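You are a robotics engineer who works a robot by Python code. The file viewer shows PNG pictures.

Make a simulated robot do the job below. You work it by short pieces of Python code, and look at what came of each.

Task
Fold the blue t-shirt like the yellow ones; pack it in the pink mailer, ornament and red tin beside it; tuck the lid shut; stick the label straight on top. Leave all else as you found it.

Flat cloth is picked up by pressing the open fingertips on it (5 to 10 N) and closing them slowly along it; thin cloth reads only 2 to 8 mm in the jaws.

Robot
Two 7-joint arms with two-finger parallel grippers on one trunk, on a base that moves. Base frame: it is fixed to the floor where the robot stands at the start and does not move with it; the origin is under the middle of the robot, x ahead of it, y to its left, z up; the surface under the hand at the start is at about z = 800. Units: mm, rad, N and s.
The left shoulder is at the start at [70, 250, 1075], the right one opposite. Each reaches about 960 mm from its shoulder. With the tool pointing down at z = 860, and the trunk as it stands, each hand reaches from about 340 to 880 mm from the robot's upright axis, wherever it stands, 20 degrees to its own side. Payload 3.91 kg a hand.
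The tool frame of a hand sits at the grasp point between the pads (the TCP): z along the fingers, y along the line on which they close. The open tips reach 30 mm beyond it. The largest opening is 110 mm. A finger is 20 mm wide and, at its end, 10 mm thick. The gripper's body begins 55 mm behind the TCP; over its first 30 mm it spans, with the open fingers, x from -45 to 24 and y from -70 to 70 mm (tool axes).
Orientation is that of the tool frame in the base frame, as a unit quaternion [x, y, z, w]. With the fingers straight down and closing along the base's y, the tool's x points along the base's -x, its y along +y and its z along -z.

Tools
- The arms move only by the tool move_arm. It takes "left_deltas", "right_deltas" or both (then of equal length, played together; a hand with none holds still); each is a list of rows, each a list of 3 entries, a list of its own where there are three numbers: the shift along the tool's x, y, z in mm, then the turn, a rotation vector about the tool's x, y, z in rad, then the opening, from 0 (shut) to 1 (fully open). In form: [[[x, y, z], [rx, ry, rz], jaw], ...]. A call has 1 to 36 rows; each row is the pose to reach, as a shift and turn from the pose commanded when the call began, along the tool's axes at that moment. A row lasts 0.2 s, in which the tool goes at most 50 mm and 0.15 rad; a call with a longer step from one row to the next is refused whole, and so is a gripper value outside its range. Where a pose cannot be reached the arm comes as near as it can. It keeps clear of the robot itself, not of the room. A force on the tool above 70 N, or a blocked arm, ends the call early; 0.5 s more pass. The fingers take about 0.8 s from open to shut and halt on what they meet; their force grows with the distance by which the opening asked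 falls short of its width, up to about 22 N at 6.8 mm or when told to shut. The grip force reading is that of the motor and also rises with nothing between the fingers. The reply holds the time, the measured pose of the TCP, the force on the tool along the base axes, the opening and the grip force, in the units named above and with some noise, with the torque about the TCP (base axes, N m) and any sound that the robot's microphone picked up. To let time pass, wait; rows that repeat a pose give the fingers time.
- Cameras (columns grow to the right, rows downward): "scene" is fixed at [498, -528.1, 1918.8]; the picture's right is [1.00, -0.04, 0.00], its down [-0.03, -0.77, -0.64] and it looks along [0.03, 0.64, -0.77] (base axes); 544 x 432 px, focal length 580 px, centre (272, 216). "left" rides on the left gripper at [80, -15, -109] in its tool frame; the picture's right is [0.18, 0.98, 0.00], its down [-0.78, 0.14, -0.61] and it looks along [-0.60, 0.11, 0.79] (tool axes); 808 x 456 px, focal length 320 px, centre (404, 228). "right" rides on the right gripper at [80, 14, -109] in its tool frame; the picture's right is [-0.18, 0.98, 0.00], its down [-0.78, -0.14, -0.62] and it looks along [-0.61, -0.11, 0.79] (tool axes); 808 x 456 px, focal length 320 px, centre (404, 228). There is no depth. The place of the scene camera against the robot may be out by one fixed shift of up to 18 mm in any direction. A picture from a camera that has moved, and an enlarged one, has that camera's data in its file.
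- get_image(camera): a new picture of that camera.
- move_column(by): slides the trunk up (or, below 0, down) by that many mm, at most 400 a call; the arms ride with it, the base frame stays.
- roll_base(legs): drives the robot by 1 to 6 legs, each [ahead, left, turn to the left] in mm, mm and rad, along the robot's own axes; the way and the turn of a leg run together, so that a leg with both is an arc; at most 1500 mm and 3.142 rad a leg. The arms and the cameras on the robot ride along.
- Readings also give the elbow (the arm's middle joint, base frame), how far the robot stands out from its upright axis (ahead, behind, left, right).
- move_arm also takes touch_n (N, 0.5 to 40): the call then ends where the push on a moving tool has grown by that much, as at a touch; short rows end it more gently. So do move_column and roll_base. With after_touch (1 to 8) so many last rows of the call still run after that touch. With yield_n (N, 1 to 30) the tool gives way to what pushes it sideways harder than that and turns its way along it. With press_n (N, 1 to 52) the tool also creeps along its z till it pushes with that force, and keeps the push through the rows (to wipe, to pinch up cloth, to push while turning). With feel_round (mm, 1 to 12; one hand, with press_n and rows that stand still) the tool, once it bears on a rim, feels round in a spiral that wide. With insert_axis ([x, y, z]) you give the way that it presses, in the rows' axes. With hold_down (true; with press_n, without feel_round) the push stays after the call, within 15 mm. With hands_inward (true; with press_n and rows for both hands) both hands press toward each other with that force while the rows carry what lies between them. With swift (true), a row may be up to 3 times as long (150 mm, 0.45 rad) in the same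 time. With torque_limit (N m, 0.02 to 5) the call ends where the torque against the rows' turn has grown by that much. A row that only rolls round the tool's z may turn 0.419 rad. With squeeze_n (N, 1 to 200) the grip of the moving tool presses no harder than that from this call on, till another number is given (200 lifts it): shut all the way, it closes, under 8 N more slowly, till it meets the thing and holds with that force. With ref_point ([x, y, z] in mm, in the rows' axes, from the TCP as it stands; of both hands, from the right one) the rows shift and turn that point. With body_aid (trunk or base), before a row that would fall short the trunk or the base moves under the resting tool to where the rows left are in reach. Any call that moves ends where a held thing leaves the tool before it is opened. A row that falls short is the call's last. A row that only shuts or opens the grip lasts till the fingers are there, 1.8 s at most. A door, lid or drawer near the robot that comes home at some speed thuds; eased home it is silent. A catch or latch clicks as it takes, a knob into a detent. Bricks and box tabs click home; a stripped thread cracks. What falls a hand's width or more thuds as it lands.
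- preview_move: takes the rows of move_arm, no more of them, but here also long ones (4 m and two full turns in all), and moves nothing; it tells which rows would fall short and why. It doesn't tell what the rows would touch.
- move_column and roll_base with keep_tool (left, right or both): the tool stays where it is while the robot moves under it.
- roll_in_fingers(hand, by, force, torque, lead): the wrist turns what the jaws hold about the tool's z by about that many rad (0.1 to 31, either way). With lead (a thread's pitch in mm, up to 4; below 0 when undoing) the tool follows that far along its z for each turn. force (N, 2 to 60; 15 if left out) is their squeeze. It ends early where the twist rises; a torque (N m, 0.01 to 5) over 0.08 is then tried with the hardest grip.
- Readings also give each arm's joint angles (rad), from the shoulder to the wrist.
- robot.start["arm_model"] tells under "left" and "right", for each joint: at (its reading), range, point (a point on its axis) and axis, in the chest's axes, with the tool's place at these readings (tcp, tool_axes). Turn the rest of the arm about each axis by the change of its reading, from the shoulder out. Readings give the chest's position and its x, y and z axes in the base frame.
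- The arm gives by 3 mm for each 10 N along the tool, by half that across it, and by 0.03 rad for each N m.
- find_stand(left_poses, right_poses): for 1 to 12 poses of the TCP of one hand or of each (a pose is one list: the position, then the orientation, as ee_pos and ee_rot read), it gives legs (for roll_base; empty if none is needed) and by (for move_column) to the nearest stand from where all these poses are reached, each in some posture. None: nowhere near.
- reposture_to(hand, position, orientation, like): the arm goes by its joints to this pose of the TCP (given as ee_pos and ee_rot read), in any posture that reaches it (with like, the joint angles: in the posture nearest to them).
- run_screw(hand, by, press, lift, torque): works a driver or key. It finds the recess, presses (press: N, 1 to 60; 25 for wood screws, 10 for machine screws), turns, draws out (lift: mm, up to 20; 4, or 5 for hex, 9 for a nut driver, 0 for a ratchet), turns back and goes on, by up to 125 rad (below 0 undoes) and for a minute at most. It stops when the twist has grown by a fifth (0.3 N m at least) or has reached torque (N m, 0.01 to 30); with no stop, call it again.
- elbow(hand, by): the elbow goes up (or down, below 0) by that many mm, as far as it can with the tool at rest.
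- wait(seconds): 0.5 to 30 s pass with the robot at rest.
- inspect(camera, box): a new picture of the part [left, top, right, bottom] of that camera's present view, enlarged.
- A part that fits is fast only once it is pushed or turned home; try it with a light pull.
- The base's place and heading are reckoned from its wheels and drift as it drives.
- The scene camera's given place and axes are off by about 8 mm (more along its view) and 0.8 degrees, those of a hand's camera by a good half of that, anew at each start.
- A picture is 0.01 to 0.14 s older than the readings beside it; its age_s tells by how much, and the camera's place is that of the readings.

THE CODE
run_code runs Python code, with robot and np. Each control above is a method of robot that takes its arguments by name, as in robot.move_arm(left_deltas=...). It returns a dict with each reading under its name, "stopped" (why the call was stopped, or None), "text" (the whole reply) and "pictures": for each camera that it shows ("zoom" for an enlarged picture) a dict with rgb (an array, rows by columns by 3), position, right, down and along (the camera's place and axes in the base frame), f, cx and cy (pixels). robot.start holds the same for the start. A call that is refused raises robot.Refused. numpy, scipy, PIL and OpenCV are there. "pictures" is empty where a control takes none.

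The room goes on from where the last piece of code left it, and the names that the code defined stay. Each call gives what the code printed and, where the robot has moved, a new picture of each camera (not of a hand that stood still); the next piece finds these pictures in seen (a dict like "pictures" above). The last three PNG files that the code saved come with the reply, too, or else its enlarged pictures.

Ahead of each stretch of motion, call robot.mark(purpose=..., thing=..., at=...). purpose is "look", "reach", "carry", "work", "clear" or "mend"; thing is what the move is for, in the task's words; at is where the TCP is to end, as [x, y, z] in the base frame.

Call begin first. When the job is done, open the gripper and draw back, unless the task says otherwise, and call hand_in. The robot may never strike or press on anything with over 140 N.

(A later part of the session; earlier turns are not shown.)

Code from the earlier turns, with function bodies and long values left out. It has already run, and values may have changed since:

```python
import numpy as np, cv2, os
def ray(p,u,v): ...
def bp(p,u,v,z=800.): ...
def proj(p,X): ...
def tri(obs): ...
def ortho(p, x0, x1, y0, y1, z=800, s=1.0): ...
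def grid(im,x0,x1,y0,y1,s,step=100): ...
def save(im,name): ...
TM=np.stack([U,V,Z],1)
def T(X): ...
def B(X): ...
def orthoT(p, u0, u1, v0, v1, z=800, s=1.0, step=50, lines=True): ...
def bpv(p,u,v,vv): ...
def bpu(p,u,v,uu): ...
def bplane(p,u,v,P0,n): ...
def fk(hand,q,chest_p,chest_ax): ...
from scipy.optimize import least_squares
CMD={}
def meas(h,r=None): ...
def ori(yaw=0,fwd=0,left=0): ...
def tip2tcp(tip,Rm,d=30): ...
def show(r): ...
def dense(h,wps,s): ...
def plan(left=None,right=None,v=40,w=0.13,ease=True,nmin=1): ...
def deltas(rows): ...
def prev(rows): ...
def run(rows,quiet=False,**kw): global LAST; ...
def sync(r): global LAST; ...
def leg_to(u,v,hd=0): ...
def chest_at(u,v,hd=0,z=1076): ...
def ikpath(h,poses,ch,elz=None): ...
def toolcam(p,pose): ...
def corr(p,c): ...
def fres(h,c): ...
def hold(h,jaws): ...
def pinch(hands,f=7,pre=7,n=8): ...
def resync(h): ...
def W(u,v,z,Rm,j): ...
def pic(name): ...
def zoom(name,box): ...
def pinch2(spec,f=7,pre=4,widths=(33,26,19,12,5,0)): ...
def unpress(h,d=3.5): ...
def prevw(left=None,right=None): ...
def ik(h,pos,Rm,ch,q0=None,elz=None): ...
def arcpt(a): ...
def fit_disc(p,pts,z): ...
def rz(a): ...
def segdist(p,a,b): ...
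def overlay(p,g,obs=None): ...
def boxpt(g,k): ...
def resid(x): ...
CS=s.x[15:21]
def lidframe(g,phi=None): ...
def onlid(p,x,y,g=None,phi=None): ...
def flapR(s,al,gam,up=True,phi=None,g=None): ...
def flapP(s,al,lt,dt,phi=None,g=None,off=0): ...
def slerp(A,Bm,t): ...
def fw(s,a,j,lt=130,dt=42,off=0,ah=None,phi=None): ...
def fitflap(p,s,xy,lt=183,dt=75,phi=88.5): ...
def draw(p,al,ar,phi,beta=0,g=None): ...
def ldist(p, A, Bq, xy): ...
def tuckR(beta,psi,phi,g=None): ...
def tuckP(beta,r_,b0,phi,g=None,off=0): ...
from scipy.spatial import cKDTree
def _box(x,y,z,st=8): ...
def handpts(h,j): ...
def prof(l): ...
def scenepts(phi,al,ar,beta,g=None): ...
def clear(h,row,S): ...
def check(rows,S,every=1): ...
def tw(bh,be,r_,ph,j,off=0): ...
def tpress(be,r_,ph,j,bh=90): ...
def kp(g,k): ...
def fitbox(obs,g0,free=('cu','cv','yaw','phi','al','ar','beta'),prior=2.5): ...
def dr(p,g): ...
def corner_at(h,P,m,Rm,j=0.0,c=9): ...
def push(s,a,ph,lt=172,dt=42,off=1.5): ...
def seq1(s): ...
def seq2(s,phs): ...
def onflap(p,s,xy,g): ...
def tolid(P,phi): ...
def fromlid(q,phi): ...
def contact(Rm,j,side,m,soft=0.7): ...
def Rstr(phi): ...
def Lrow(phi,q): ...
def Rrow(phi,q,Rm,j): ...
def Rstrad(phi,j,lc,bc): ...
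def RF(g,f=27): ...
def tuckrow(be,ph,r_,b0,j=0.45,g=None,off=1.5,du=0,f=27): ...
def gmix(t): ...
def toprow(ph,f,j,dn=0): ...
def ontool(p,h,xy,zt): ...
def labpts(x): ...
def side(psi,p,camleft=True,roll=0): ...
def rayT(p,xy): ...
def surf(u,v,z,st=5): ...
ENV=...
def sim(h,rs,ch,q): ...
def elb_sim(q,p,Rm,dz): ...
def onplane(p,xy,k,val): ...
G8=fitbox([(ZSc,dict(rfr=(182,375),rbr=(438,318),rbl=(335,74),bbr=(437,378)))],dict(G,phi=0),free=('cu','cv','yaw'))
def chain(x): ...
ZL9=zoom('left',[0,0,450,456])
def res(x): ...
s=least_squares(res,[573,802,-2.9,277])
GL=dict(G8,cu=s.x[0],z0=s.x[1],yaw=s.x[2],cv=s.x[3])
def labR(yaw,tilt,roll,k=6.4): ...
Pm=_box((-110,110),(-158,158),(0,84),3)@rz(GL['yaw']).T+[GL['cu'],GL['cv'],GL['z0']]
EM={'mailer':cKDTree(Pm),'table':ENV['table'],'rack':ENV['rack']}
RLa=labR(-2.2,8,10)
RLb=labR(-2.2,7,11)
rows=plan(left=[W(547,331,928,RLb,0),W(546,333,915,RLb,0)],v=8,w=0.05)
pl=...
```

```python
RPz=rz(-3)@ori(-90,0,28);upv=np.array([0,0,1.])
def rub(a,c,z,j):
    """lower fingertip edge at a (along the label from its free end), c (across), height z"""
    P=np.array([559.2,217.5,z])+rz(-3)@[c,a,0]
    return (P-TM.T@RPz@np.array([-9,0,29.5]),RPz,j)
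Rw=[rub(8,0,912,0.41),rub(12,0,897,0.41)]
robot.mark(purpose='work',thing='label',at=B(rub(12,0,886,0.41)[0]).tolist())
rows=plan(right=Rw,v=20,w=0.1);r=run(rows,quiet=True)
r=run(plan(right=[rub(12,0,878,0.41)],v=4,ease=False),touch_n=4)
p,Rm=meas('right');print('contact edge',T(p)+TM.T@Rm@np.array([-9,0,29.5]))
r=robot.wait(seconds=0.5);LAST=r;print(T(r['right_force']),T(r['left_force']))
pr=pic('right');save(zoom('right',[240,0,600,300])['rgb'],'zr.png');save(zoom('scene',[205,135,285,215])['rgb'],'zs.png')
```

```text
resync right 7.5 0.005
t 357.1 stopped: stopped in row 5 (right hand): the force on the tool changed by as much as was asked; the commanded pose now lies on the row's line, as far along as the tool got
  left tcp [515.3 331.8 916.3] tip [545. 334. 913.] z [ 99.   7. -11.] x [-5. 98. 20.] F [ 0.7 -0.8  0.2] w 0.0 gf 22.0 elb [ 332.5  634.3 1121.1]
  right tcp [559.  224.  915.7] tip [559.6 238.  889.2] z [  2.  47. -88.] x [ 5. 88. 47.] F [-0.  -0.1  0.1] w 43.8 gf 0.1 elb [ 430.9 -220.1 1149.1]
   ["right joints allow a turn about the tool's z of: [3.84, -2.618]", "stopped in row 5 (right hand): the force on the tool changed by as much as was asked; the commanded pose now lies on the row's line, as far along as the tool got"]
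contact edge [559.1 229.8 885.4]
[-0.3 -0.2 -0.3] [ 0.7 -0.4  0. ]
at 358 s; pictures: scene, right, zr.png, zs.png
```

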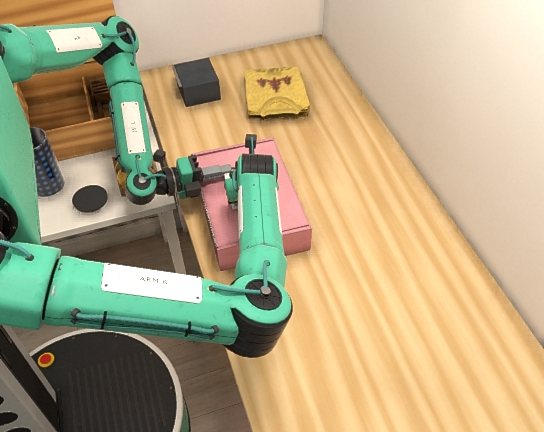

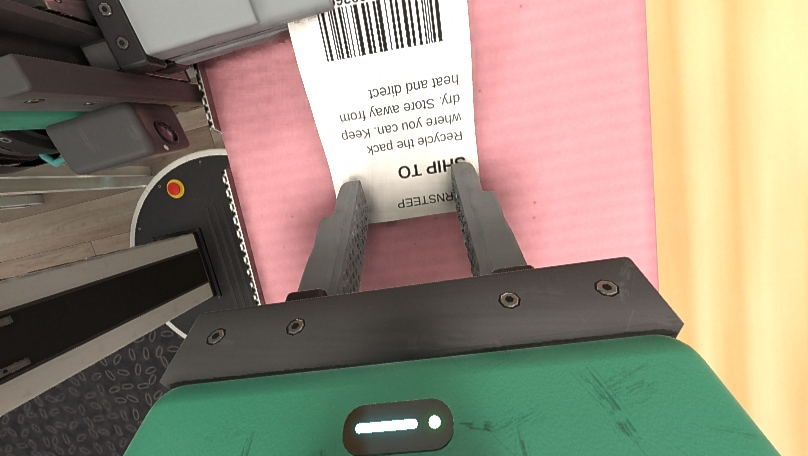

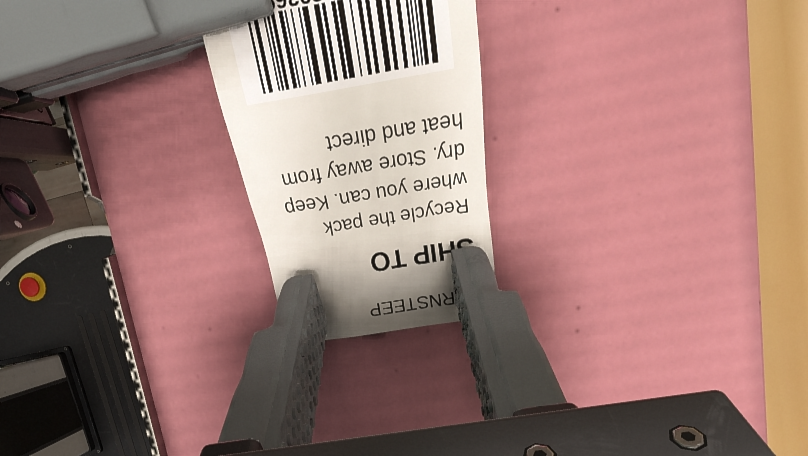

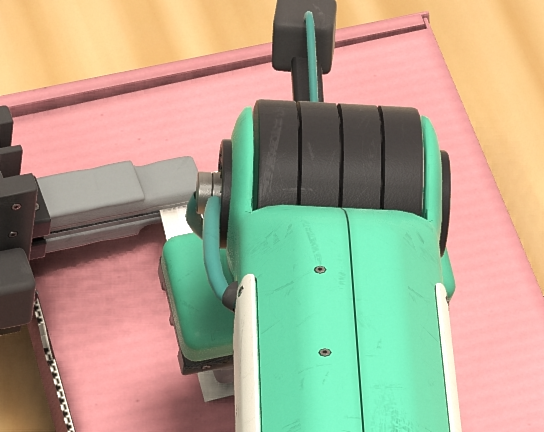

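```python
ax=(CMD['right'][1].T@np.array([0,0,-1.])).tolist()
r=run({'right':hold('right',[0.41]*4)},press_n=7,insert_axis=ax,hold_down=True)
p,Rm=meas('right');print('contact edge',T(p)+TM.T@Rm@np.array([-9,0,29.5]))
robot.mark(purpose='clear',thing='label',at=B([490,365,925]).tolist())
rows={'left':[W(545.6,332.9,917,RLb,0.08),W(546.2,332.3,920.5,RLb,0.14),W(546.2,332.3,920.5,RLb,0.14)]}
r=run(rows,quiet=True);print(r['left_grip_width'],T(r['left_force']))
RH=rz(-5)@ori(-90,62,0)
Lw=[W(536,345,921,RLb,0.14),W(520,365,921,slerp(RLb,RH,0.3),0.14)]
rows=plan(left=Lw,v=10,w=0.06);check(rows,EM)
if r['left_grip_width']>8 and prev(rows): r=run(rows)
pr=pic('right');save(zoom('right',[240,0,600,300])['rgb'],'zr.png');save(zoom('scene',[205,135,285,215])['rgb'],'zs.png')
```

```text
resync right 1.3 0.002
t 358.6 stopped: None
  left tcp [515.3 330.4 915.9] tip [545.  332.4 912.6] z [ 99.   7. -11.] x [-4. 98. 20.] F [ 1.8 -3.4 -1.2] w 0.0 gf 21.3 elb [ 333.3  634.  1120.9]
  right tcp [559.  223.9 914.4] tip [559.8 238.  887.9] z [  2.  47. -88.] x [ 5. 88. 47.] F [-2.5  0.3  7.9] w 43.5 gf 0.1 elb [ 430.  -220.  1147.8]
   ["right joints allow a turn about the tool's z of: [3.84, -2.618]"]
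contact edge [559.3 229.9 884.1]
15.0 [ 0.7 -0.1  0.2]
left 0 [544.2 334.7 920.5] {'fing': (7, 'mailer'), 'body': (7, 'mailer'), 'cam': (39, 'rack')}
left 1 [540.3 339.5 920.7] {'fing': (7, 'mailer'), 'body': (11, 'mailer'), 'cam': (38, 'rack')}
left 2 [534.9 346.5 921.1] {'fing': (8, 'mailer'), 'body': (16, 'mailer'), 'cam': (36, 'rack')}
left 3 [529.5 353.3 921.2] {'fing': (8, 'mailer'), 'body': (23, 'mailer'), 'cam': (37, 'rack')}
left 4 [524.4 359.6 921.1] {'fing': (9, 'mailer'), 'body': (27, 'rack'), 'cam': (39, 'rack')}
left 5 [521.4 363.3 921. ] {'fing': (10, 'mailer'), 'body': (24, 'rack'), 'cam': (41, 'rack')}
left 6 [520. 365. 921.] {'fing': (11, 'mailer'), 'body': (23, 'rack'), 'cam': (42, 'rack')}
preview 7 rows: every row is in reach
t 361.4 stopped: None
  left tcp [489.7 364.6 926.8] tip [518.9 365.4 920. ] z [ 97.   3. -23.] x [ 1. 99. 15.] F [ 0.6 -0.3  0.2] w 15.0 gf 0.1 elb [ 303.4  677.4 1151. ]
  right tcp [558.4 224.2 914.5] tip [559.3 238.4 888.1] z [  3.  47. -88.] x [ 5. 88. 47.] F [-2.4  0.8  6.4] w 45.8 gf 0.1 elb [ 429.3 -221.7 1147. ]
   ["left joints allow a turn about the tool's z of: [3.491, -2.967]"]
at 361 s; pictures: scene, left, zr.png, zs.png
```

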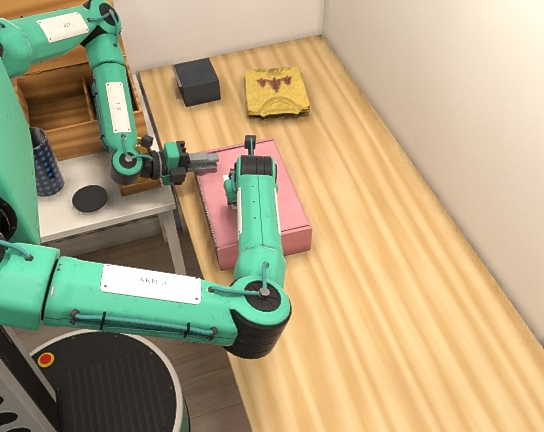

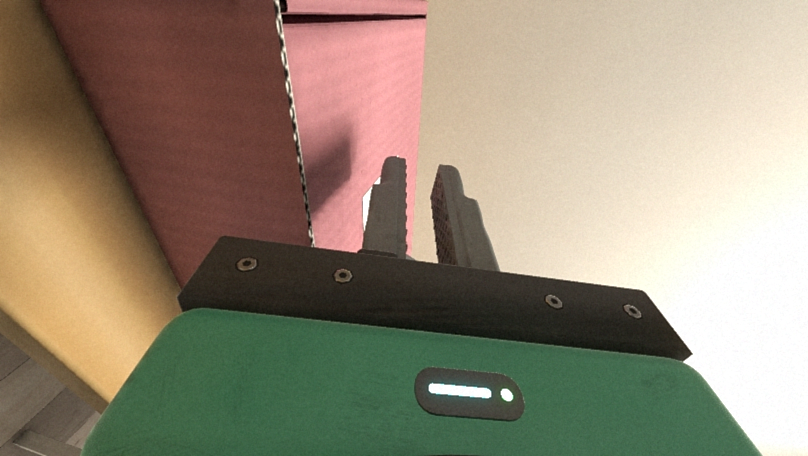

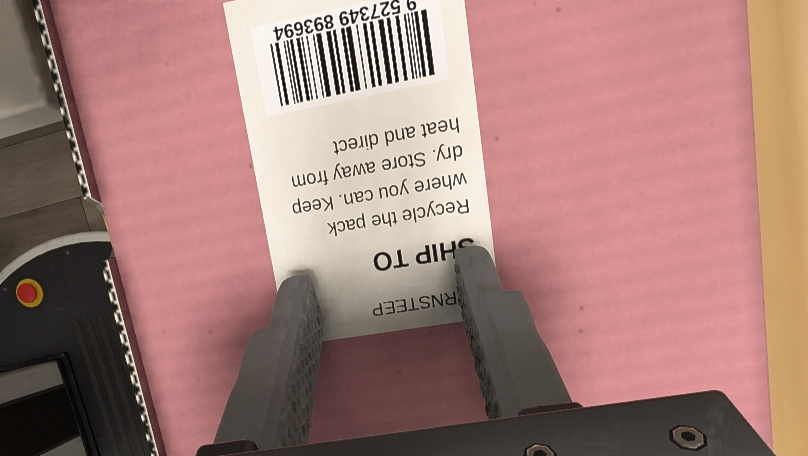

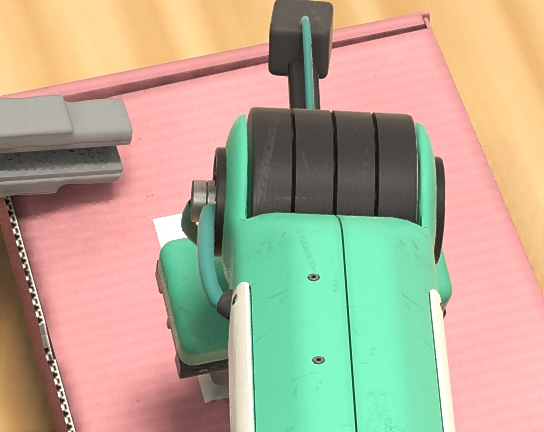

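```python
def edges(p,pairs,z):
    for nm,a,b_ in pairs:
        A_,B_=onplane(p,a,2,z),onplane(p,b_,2,z);d=A_-B_;print(nm,A_,B_,'yaw %.1f'%((np.degrees(np.arctan2(d[1],d[0]))+45)%90-45))
ZR=zoom('right',[240,0,600,300])
edges(ZR,(('label near',(223,3),(276,280)),('label far',(466,0),(496,280)),('lid back',(747,0),(773,450)),('front wall',(40,0),(152,450))),884)
save(orthoT(pr,450,700,170,360,884,3,20),'o0.png')
RH=rz(-3)@ori(-90,63,0);cH=TM.T@RH@np.array([0,-16.7,29.3])
def lhold(z): return (np.array([522,434.5,z])-cH,RH,0.14)
rows=plan(left=[(lhold(906)[0]+[0,-18,0],slerp(CMD['left'][1],RH,0.8),0.14),lhold(893)],v=20,w=0.1);check(rows,EM,every=3)
robot.mark(purpose='work',thing='pink mailer',at=B(lhold(888)[0]).tolist())
if prev(rows):
    r=run(rows,quiet=True)
    r=run({'left':hold('left',[0.14]*4)},press_n=9,insert_axis=(RH.T@np.array([0,0,-1.])).tolist(),hold_down=True)
    p,Rm=meas('left');print('left contact',T(p)+TM.T@Rm@np.array([0,-16.7,29.3]))
    robot.mark(purpose='work',thing='label',at=B(rub(106,0,884,0.41)[0]).tolist())
    p0=T(CMD['right'][0]);dirA=rz(-3)@np.array([0,1.,0]);Rr=CMD['right'][1]
    r=run(plan(right=[(p0+30*dirA,Rr,0.41)],v=9),press_n=6,insert_axis=ax,hold_down=True)
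    pr=pic('right');save(orthoT(pr,450,700,170,360,884,3,20),'o.png')
```

```text
label near [530.7 335.  884. ] [524.7 247.9 884. ] yaw -3.9
label far [603.9 316.1 884. ] [597.2 231.5 884. ] yaw -4.5
lid back [682.2 295.1 884. ] [676.5 155.3 884. ] yaw -2.3
front wall [472.4 351.5 884. ] [462.1 197.4 884. ] yaw -3.9
left 0 [522.  370.9 922.1] {'fing': (13, 'mailer'), 'body': (21, 'rack'), 'cam': (45, 'rack')}
left 3 [530.8 419.1 921.3] {'fing': (16, 'mailer'), 'body': (33, 'rack'), 'cam': (65, 'rack')}
left 5 [530.2 434.1 907.6] {'fing': (2, 'mailer'), 'body': (25, 'rack'), 'cam': (56, 'rack')}
preview 6 rows: every row is in reach
  resync left 3.9 0.004
t 364.2 stopped: None
  left tcp [502.3 436.1 917.5] tip [529.  434.8 903.8] z [ 89.  -5. -46.] x [  5. 100.   0.] F [0.8 0.5 7.3] w 13.5 gf 0.1 elb [ 238.6  736.5 1209.1]
  right tcp [558.3 224.1 914.5] tip [559.2 238.4 888.1] z [  3.  47. -88.] x [ 5. 88. 48.] F [-1.9  0.5  7.9] w 46.0 gf 0.2 elb [ 429.3 -221.7 1146. ]
   ["left joints allow a turn about the tool's z of: [3.665, -5.061]"]
left contact [520.8 435.3 889.3]
  resync right 0.8 0.005
t 365.9 stopped: None
  left tcp [502.4 437.2 917.1] tip [529.1 435.8 903.5] z [ 89.  -4. -45.] x [  5. 100.   0.] F [-0.8  2.1  8.6] w 13.5 gf 0.1 elb [ 238.6  736.5 1209.1]
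  right tcp [560.7 253.2 914.8] tip [561.5 267.2 888.3] z [  3.  47. -88.] x [ 5. 88. 47.] F [-0.5 -3.2  5.3] w 46.2 gf 0.0 elb [ 436.  -193.5 1144.9]
   ["right joints allow a turn about the tool's z of: [3.665, -2.618]"]
at 366 s; pictures: scene, right, left, o0.png, o.png
```

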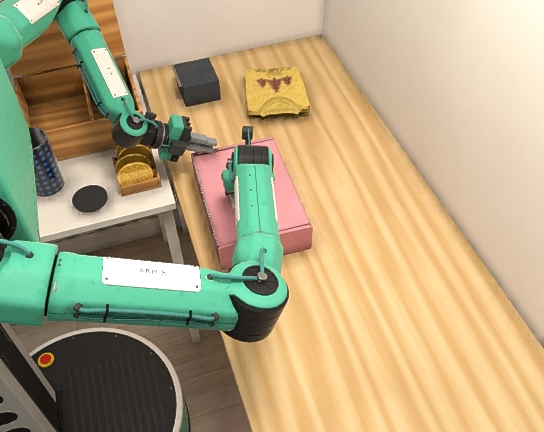

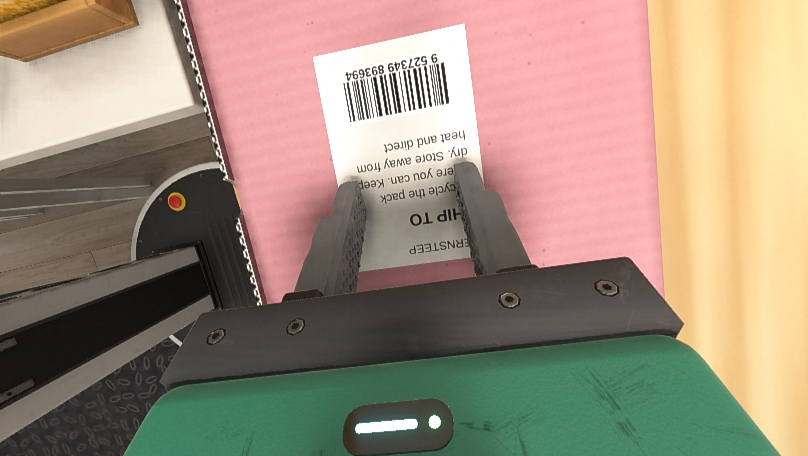

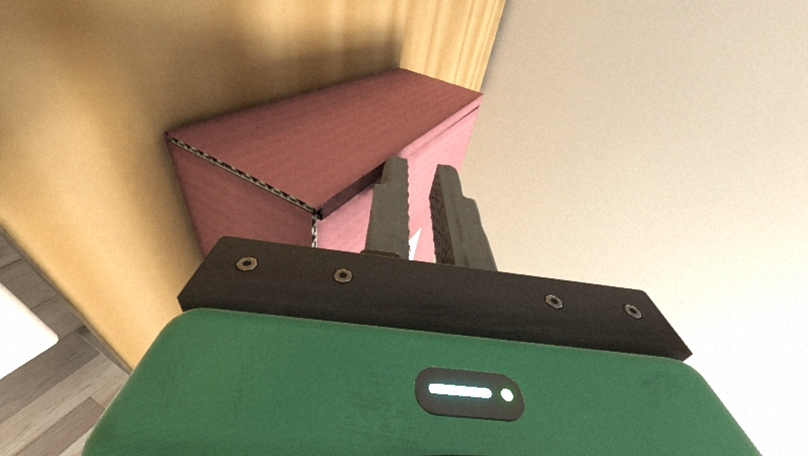

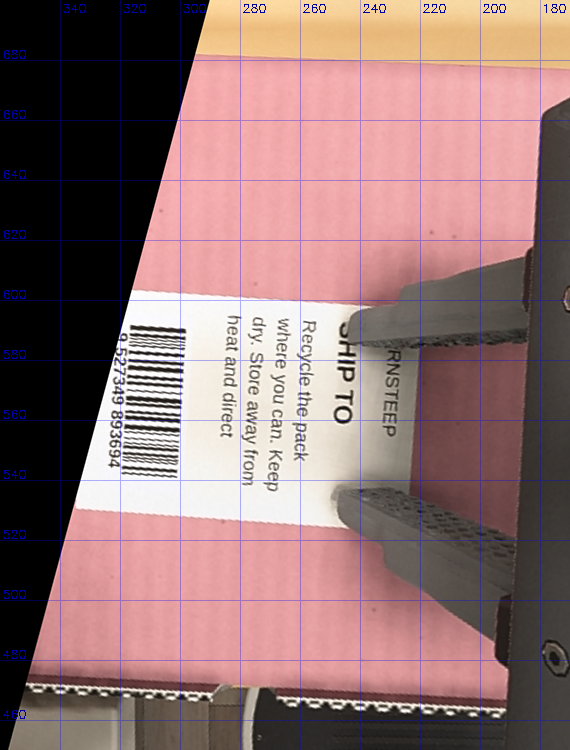

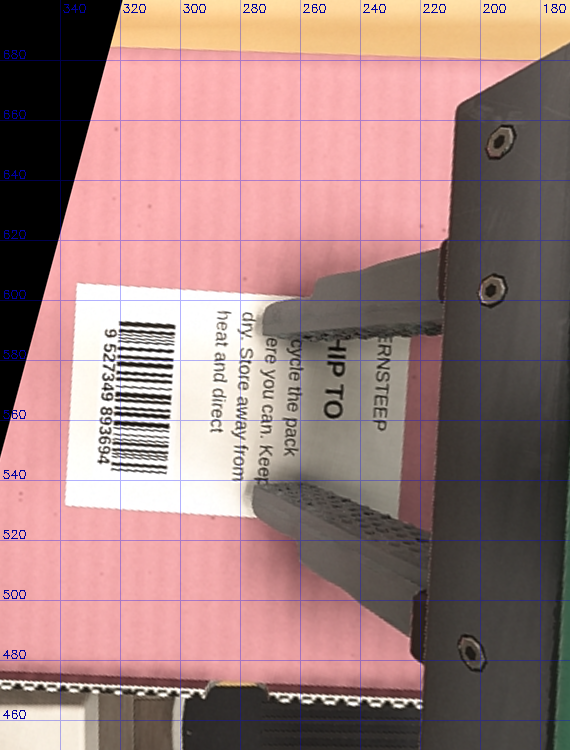

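```python
p0=T(CMD['right'][0]);dirA=rz(-3.5)@np.array([0,1.,0])
r=run(plan(right=[(p0+69*dirA,Rr,0.41)],v=12),press_n=6,insert_axis=ax,hold_down=True)
if not r['stopped']:
    p0=T(CMD['right'][0])
    robot.mark(purpose='work',thing='label',at=B(p0-98*dirA).tolist())
    r=run(plan(right=[(p0-10*dirA,Rr,0.12),(p0-98*dirA,Rr,0.1)],v=12),press_n=6,insert_axis=ax,hold_down=True)
pr=pic('right');save(orthoT(pr,450,700,170,360,884,3,20),'o.png')
save(zoom('left',[240,60,560,260])['rgb'],'zl.png')
```

```text
resync right 0.5 0.003
t 367.9 stopped: None
  left tcp [502.8 437.9 917.1] tip [529.5 436.7 903.5] z [ 89.  -4. -45.] x [  5. 100.   1.] F [0.  4.7 8.8] w 13.5 gf 0.0 elb [ 238.6  736.5 1209.1]
  right tcp [564.8 322.5 914.8] tip [565.5 336.6 888.3] z [  2.  47. -88.] x [ 5. 88. 47.] F [-0.1 -2.4  3.4] w 46.2 gf 0.1 elb [ 442.5 -125.4 1142.8]
   ["right joints allow a turn about the tool's z of: [3.665, -2.618]"]
  resync right 1.7 0.012
t 370.6 stopped: None
  left tcp [502.5 433.5 917.1] tip [529.2 431.8 903.6] z [ 89.  -6. -45.] x [  6. 100.  -0.] F [ 0.5 -3.9  8.1] w 13.5 gf 0.1 elb [ 239.7  736.2 1209. ]
  right tcp [558.5 226.1 913.9] tip [559.4 240.5 887.6] z [  3.  48. -88.] x [ 5. 88. 48.] F [-0.4  2.9  5.8] w 10.5 gf 0.1 elb [ 428.9 -219.6 1142.9]
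   ["right joints allow a turn about the tool's z of: [3.84, -2.618]"]
at 371 s; pictures: scene, right, left, o.png, zl.png
```

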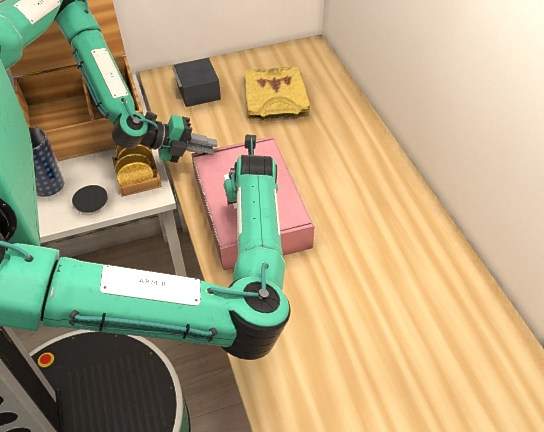

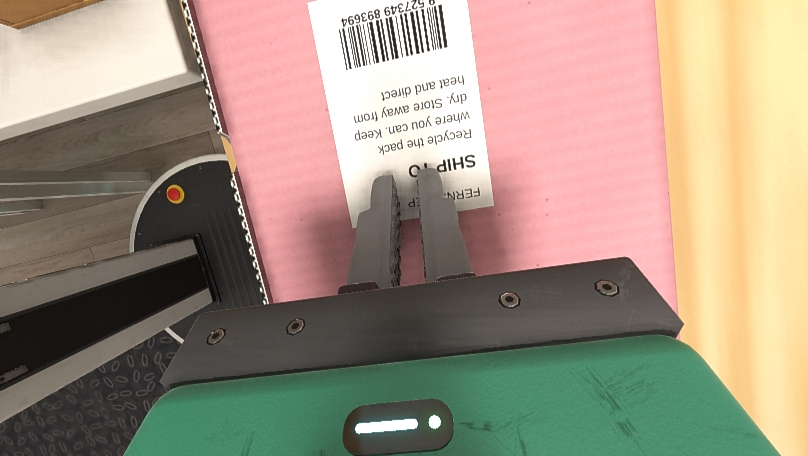

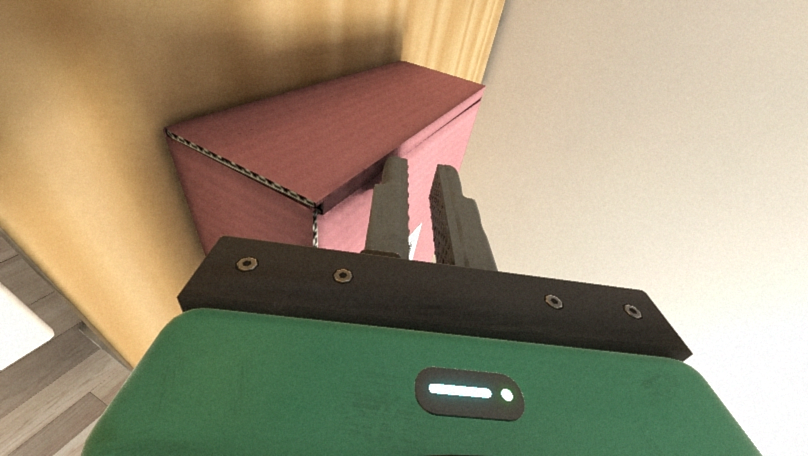

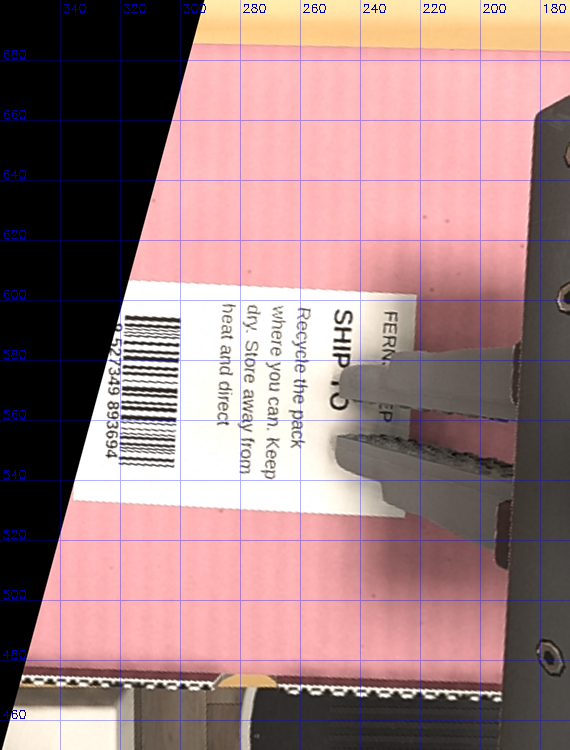

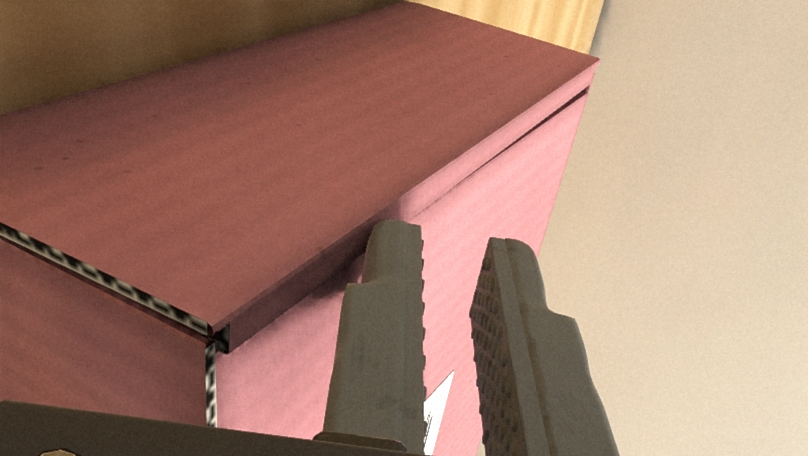

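```python
tR=T(CMD['right'][0])+30*T(CMD['right'][1][:,2]);tL=T(CMD['left'][0])+30*T(CMD['left'][1][:,2])
RE=rz(-3)@ori(-90,0,52);LE=rz(-15)@ori(-90,50,0)
Rw=[W(*(tR+[0,-3,28]),CMD['right'][1],0.2),W(545,150,990,slerp(CMD['right'][1],RE,0.6),0.8),W(530,70,1030,RE,1.0)]
Lw=[W(*(tL+[-3,2,30]),CMD['left'][1],0.2),W(500,470,995,slerp(CMD['left'][1],LE,0.6),0.8),W(475,505,1035,LE,1.0)]
rows=plan(left=Lw,right=Rw,v=30);check(rows,EM,every=2)
if prev(rows):
    robot.mark(purpose='clear',thing='pink mailer',at=B(Rw[-1][0]).tolist())
    r=run(rows)
    r=robot.wait(seconds=3);LAST=r;print(r['left_grip_width'],r['right_grip_width'])
    pl=pic('left');pr=pic('right')
    ZS=zoom('scene',[170,110,330,280]);ZSc=corr(ZS,CS);save(ZS['rgb'],'z.png')
    save(orthoT(pr,440,710,90,460,886,2.4,20),'o.png')
    save(pl['rgb'],'l.png')
```

```text
left 0 [528.3 435.  913.2] {'fing': (7, 'mailer'), 'body': (29, 'rack'), 'cam': (60, 'rack')}
left 2 [521.3 441.7 953.1] {'fing': (39, 'mailer'), 'body': (62, 'rack'), 'cam': (99, 'rack')}
left 4 [509.9 456.6 977.6] {'fing': (52, 'mailer'), 'body': (88, 'rack'), 'cam': (131, 'rack')}
left 6 [ 497.3  473.7 1000.1] {'fing': (72, 'mailer'), 'body': (117, 'rack'), 'cam': (161, 'rack')}
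left 8 [ 482.9  493.6 1023.7] {'fing': (104, 'mailer'), 'body': (147, 'rack'), 'cam': (191, 'rack')}
left 10 [ 475.  505. 1035.] {'fing': (120, 'rack'), 'body': (161, 'rack'), 'cam': (205, 'rack')}
right 0 [559.3 239.9 895.9] {'fing': (2, 'mailer'), 'body': (60, 'mailer'), 'cam': (129, 'mailer')}
right 2 [557.8 225.6 936.6] {'fing': (42, 'mailer'), 'body': (99, 'mailer'), 'cam': (169, 'mailer')}
right 4 [551.1 185.1 968.5] {'fing': (73, 'mailer'), 'body': (122, 'mailer'), 'cam': (197, 'mailer')}
right 6 [543.4 141.1 995.5] {'fing': (99, 'mailer'), 'body': (154, 'mailer'), 'cam': (222, 'mailer')}
right 8 [ 534.9   95.1 1019.6] {'fing': (127, 'mailer'), 'body': (193, 'mailer'), 'cam': (254, 'mailer')}
right 10 [ 530.   70. 1030.] {'fing': (145, 'mailer'), 'body': (215, 'mailer'), 'cam': (273, 'mailer')}
preview 11 rows: every row is in reach
t 374.0 stopped: None
  left tcp [ 454.6  510.6 1050.1] tip [ 476.6  504.6 1030.6] z [ 73. -20. -65.] x [26. 96.  0.] F [0.2 0.  0. ] w 109.0 gf 0.1 elb [  40.6  782.3 1274.2]
  right tcp [ 529.2   45.5 1046.3] tip [ 530.4   69.1 1027.7] z [  4.  78. -62.] x [ 4. 62. 79.] F [-0.1 -0.4 -0.2] w 108.8 gf 0.1 elb [ 305.1 -420.4 1170.9]
   ["left joints allow a turn about the tool's z of: [2.443, -3.665]", "right joints allow a turn about the tool's z of: [5.061, -2.269]"]
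109.0 108.8
at 377 s; pictures: scene, right, left, z.png, o.png, l.png
```

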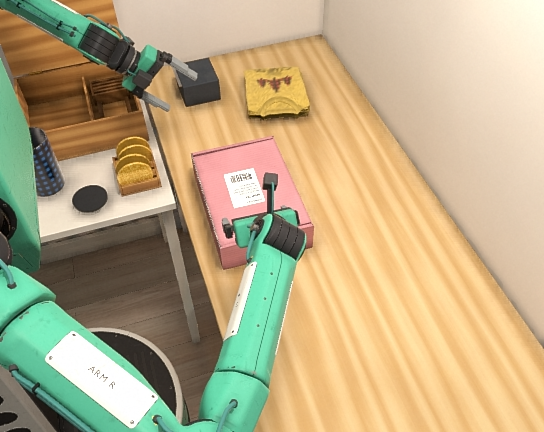

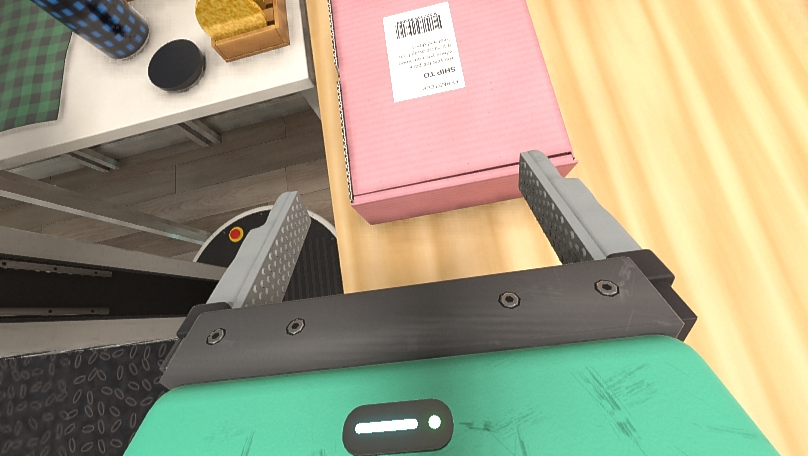

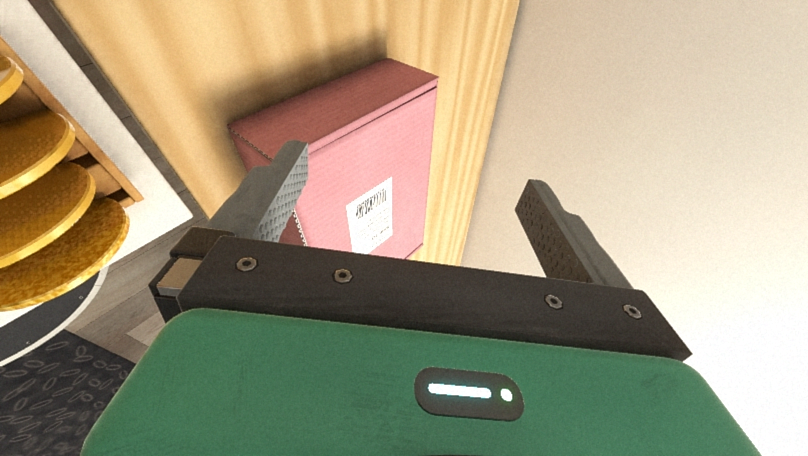

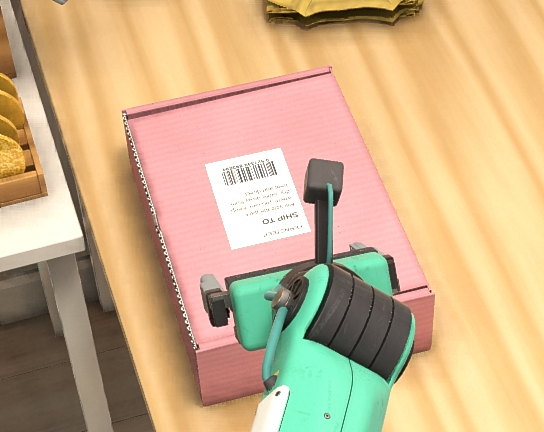

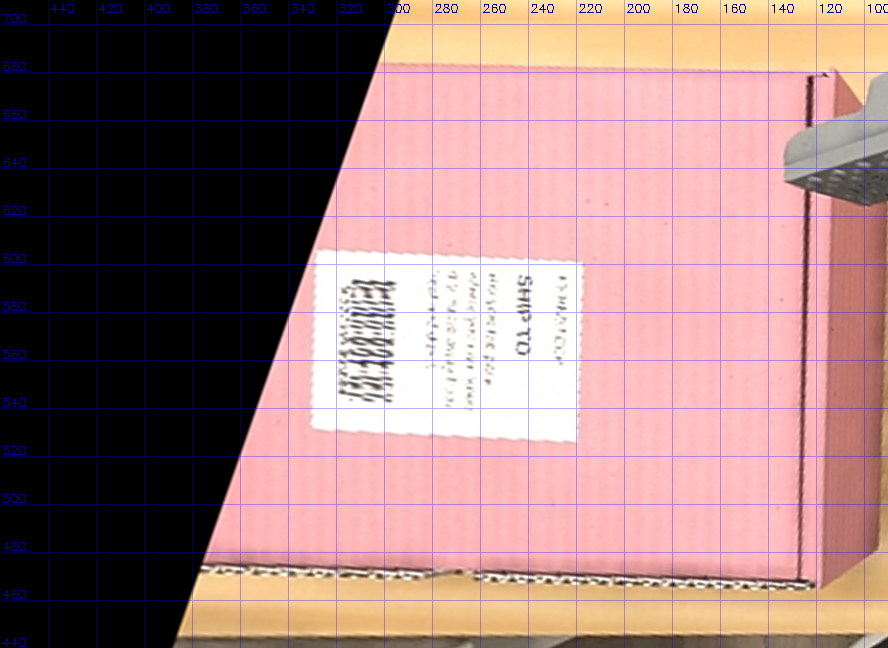

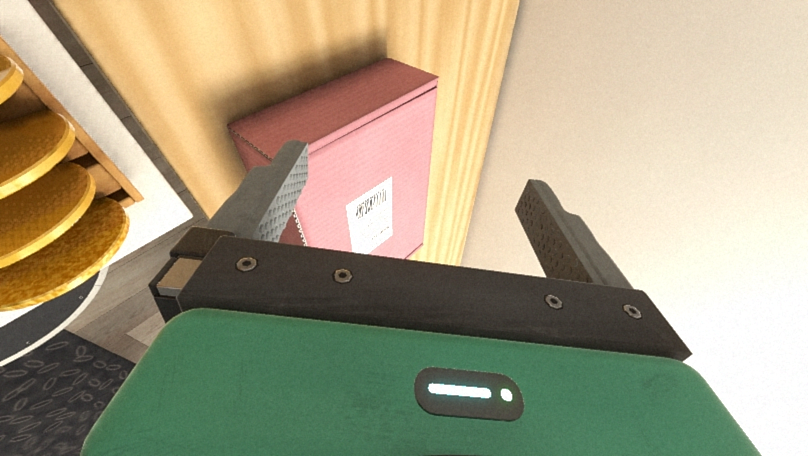

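```python
r=robot.wait(seconds=5);LAST=r
ZR=zoom('right',[310,0,610,230]);save(ZR['rgb'],'zr.png')
ps=pic('scene')
a=cv2.resize(np.ascontiguousarray(robot.start['pictures']['scene']['rgb'][20:290,0:340]),None,fx=2,fy=2,interpolation=cv2.INTER_CUBIC)
b_=cv2.resize(np.ascontiguousarray(ps['rgb'][20:290,0:340]),None,fx=2,fy=2,interpolation=cv2.INTER_CUBIC)
save(np.hstack([a,b_]),'cmp.png')
ZS=zoom('scene',[170,110,330,280]);ZSc=corr(ZS,CS);save(ZS['rgb'],'z.png')
edges(ZSc,(('label near',(205,164),(231,250)),('label barcode end',(281,147),(205,164)),('mailer front',(122,112),(196,348)),('mailer left',(331,67),(122,112)),('mailer back',(331,67),(433,291))),886)
S0c=corr(robot.start['pictures']['scene'],CS);psc=corr(ps,CS)
print('front-right foot, start / now',T(bp(S0c,218,264,803)),T(bp(psc,225,269,803)))
```

```text
label near [530.3 341.8 886. ] [523.7 227.1 886. ] yaw -3.3
label barcode end [607.3 340.4 886. ] [530.3 341.8 886. ] yaw -1.0
mailer front [470.5 438.8 886. ] [463.3 127.7 886. ] yaw -1.3
mailer left [690.8 435.2 886. ] [470.5 438.8 886. ] yaw -1.0
mailer back [690.8 435.2 886. ] [683.  121.8 886. ] yaw -1.4
front-right foot, start / now [456.4 143.4 803. ] [468.1 124.4 803. ]
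at 382 s; pictures: scene, zr.png, cmp.png, z.png
```

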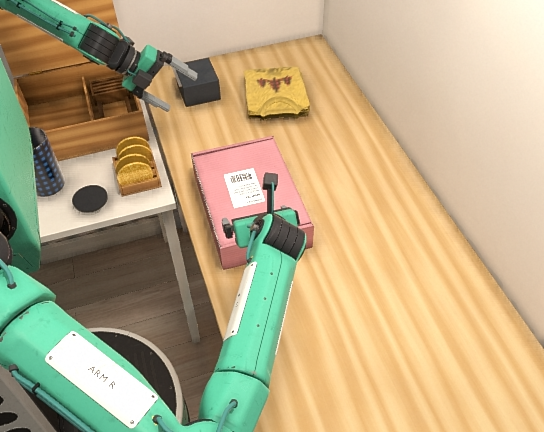

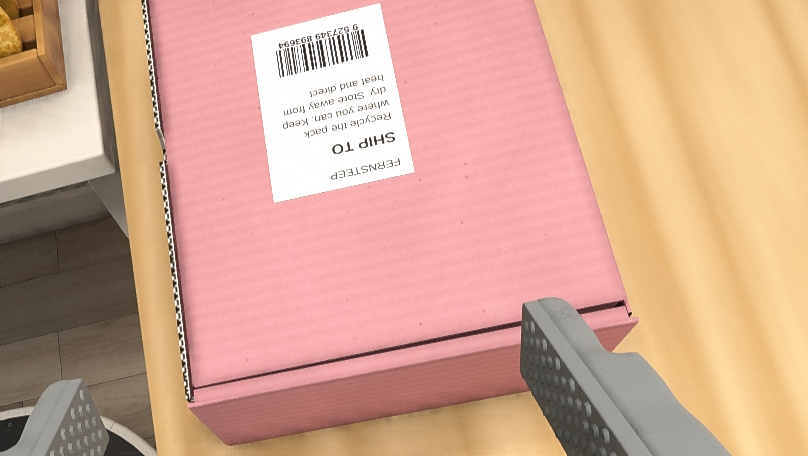

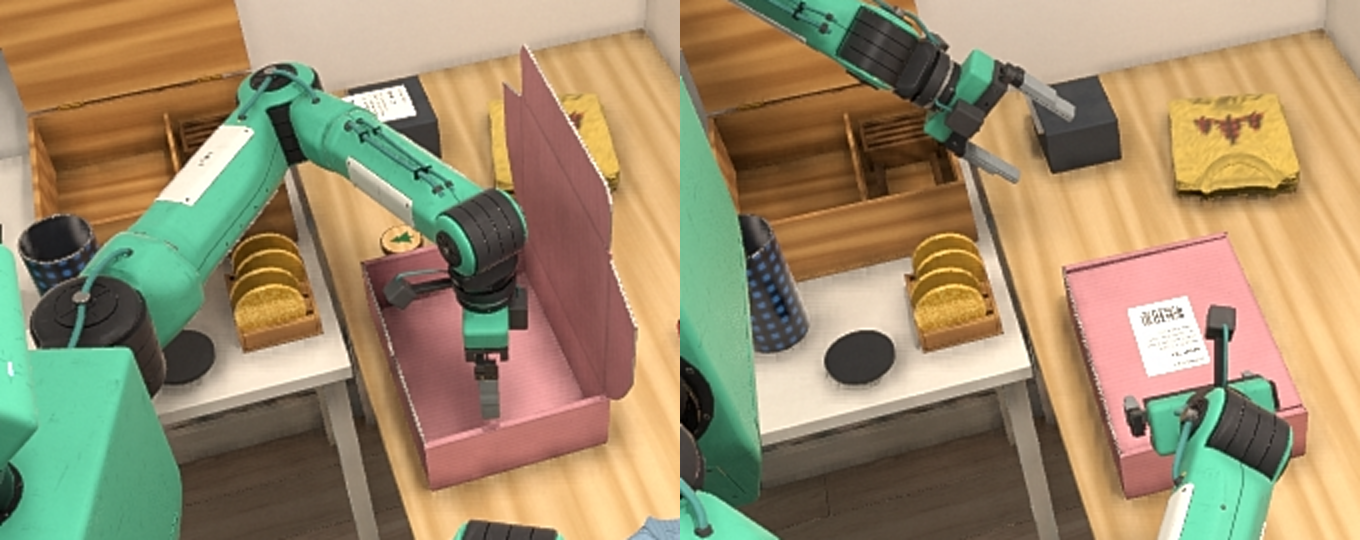

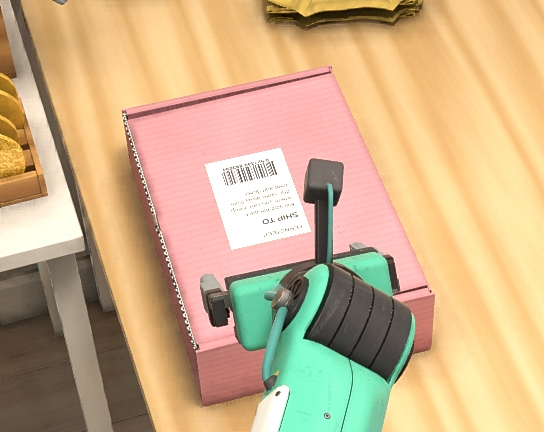

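Request:
hand_in()

```text
Handed in.
```

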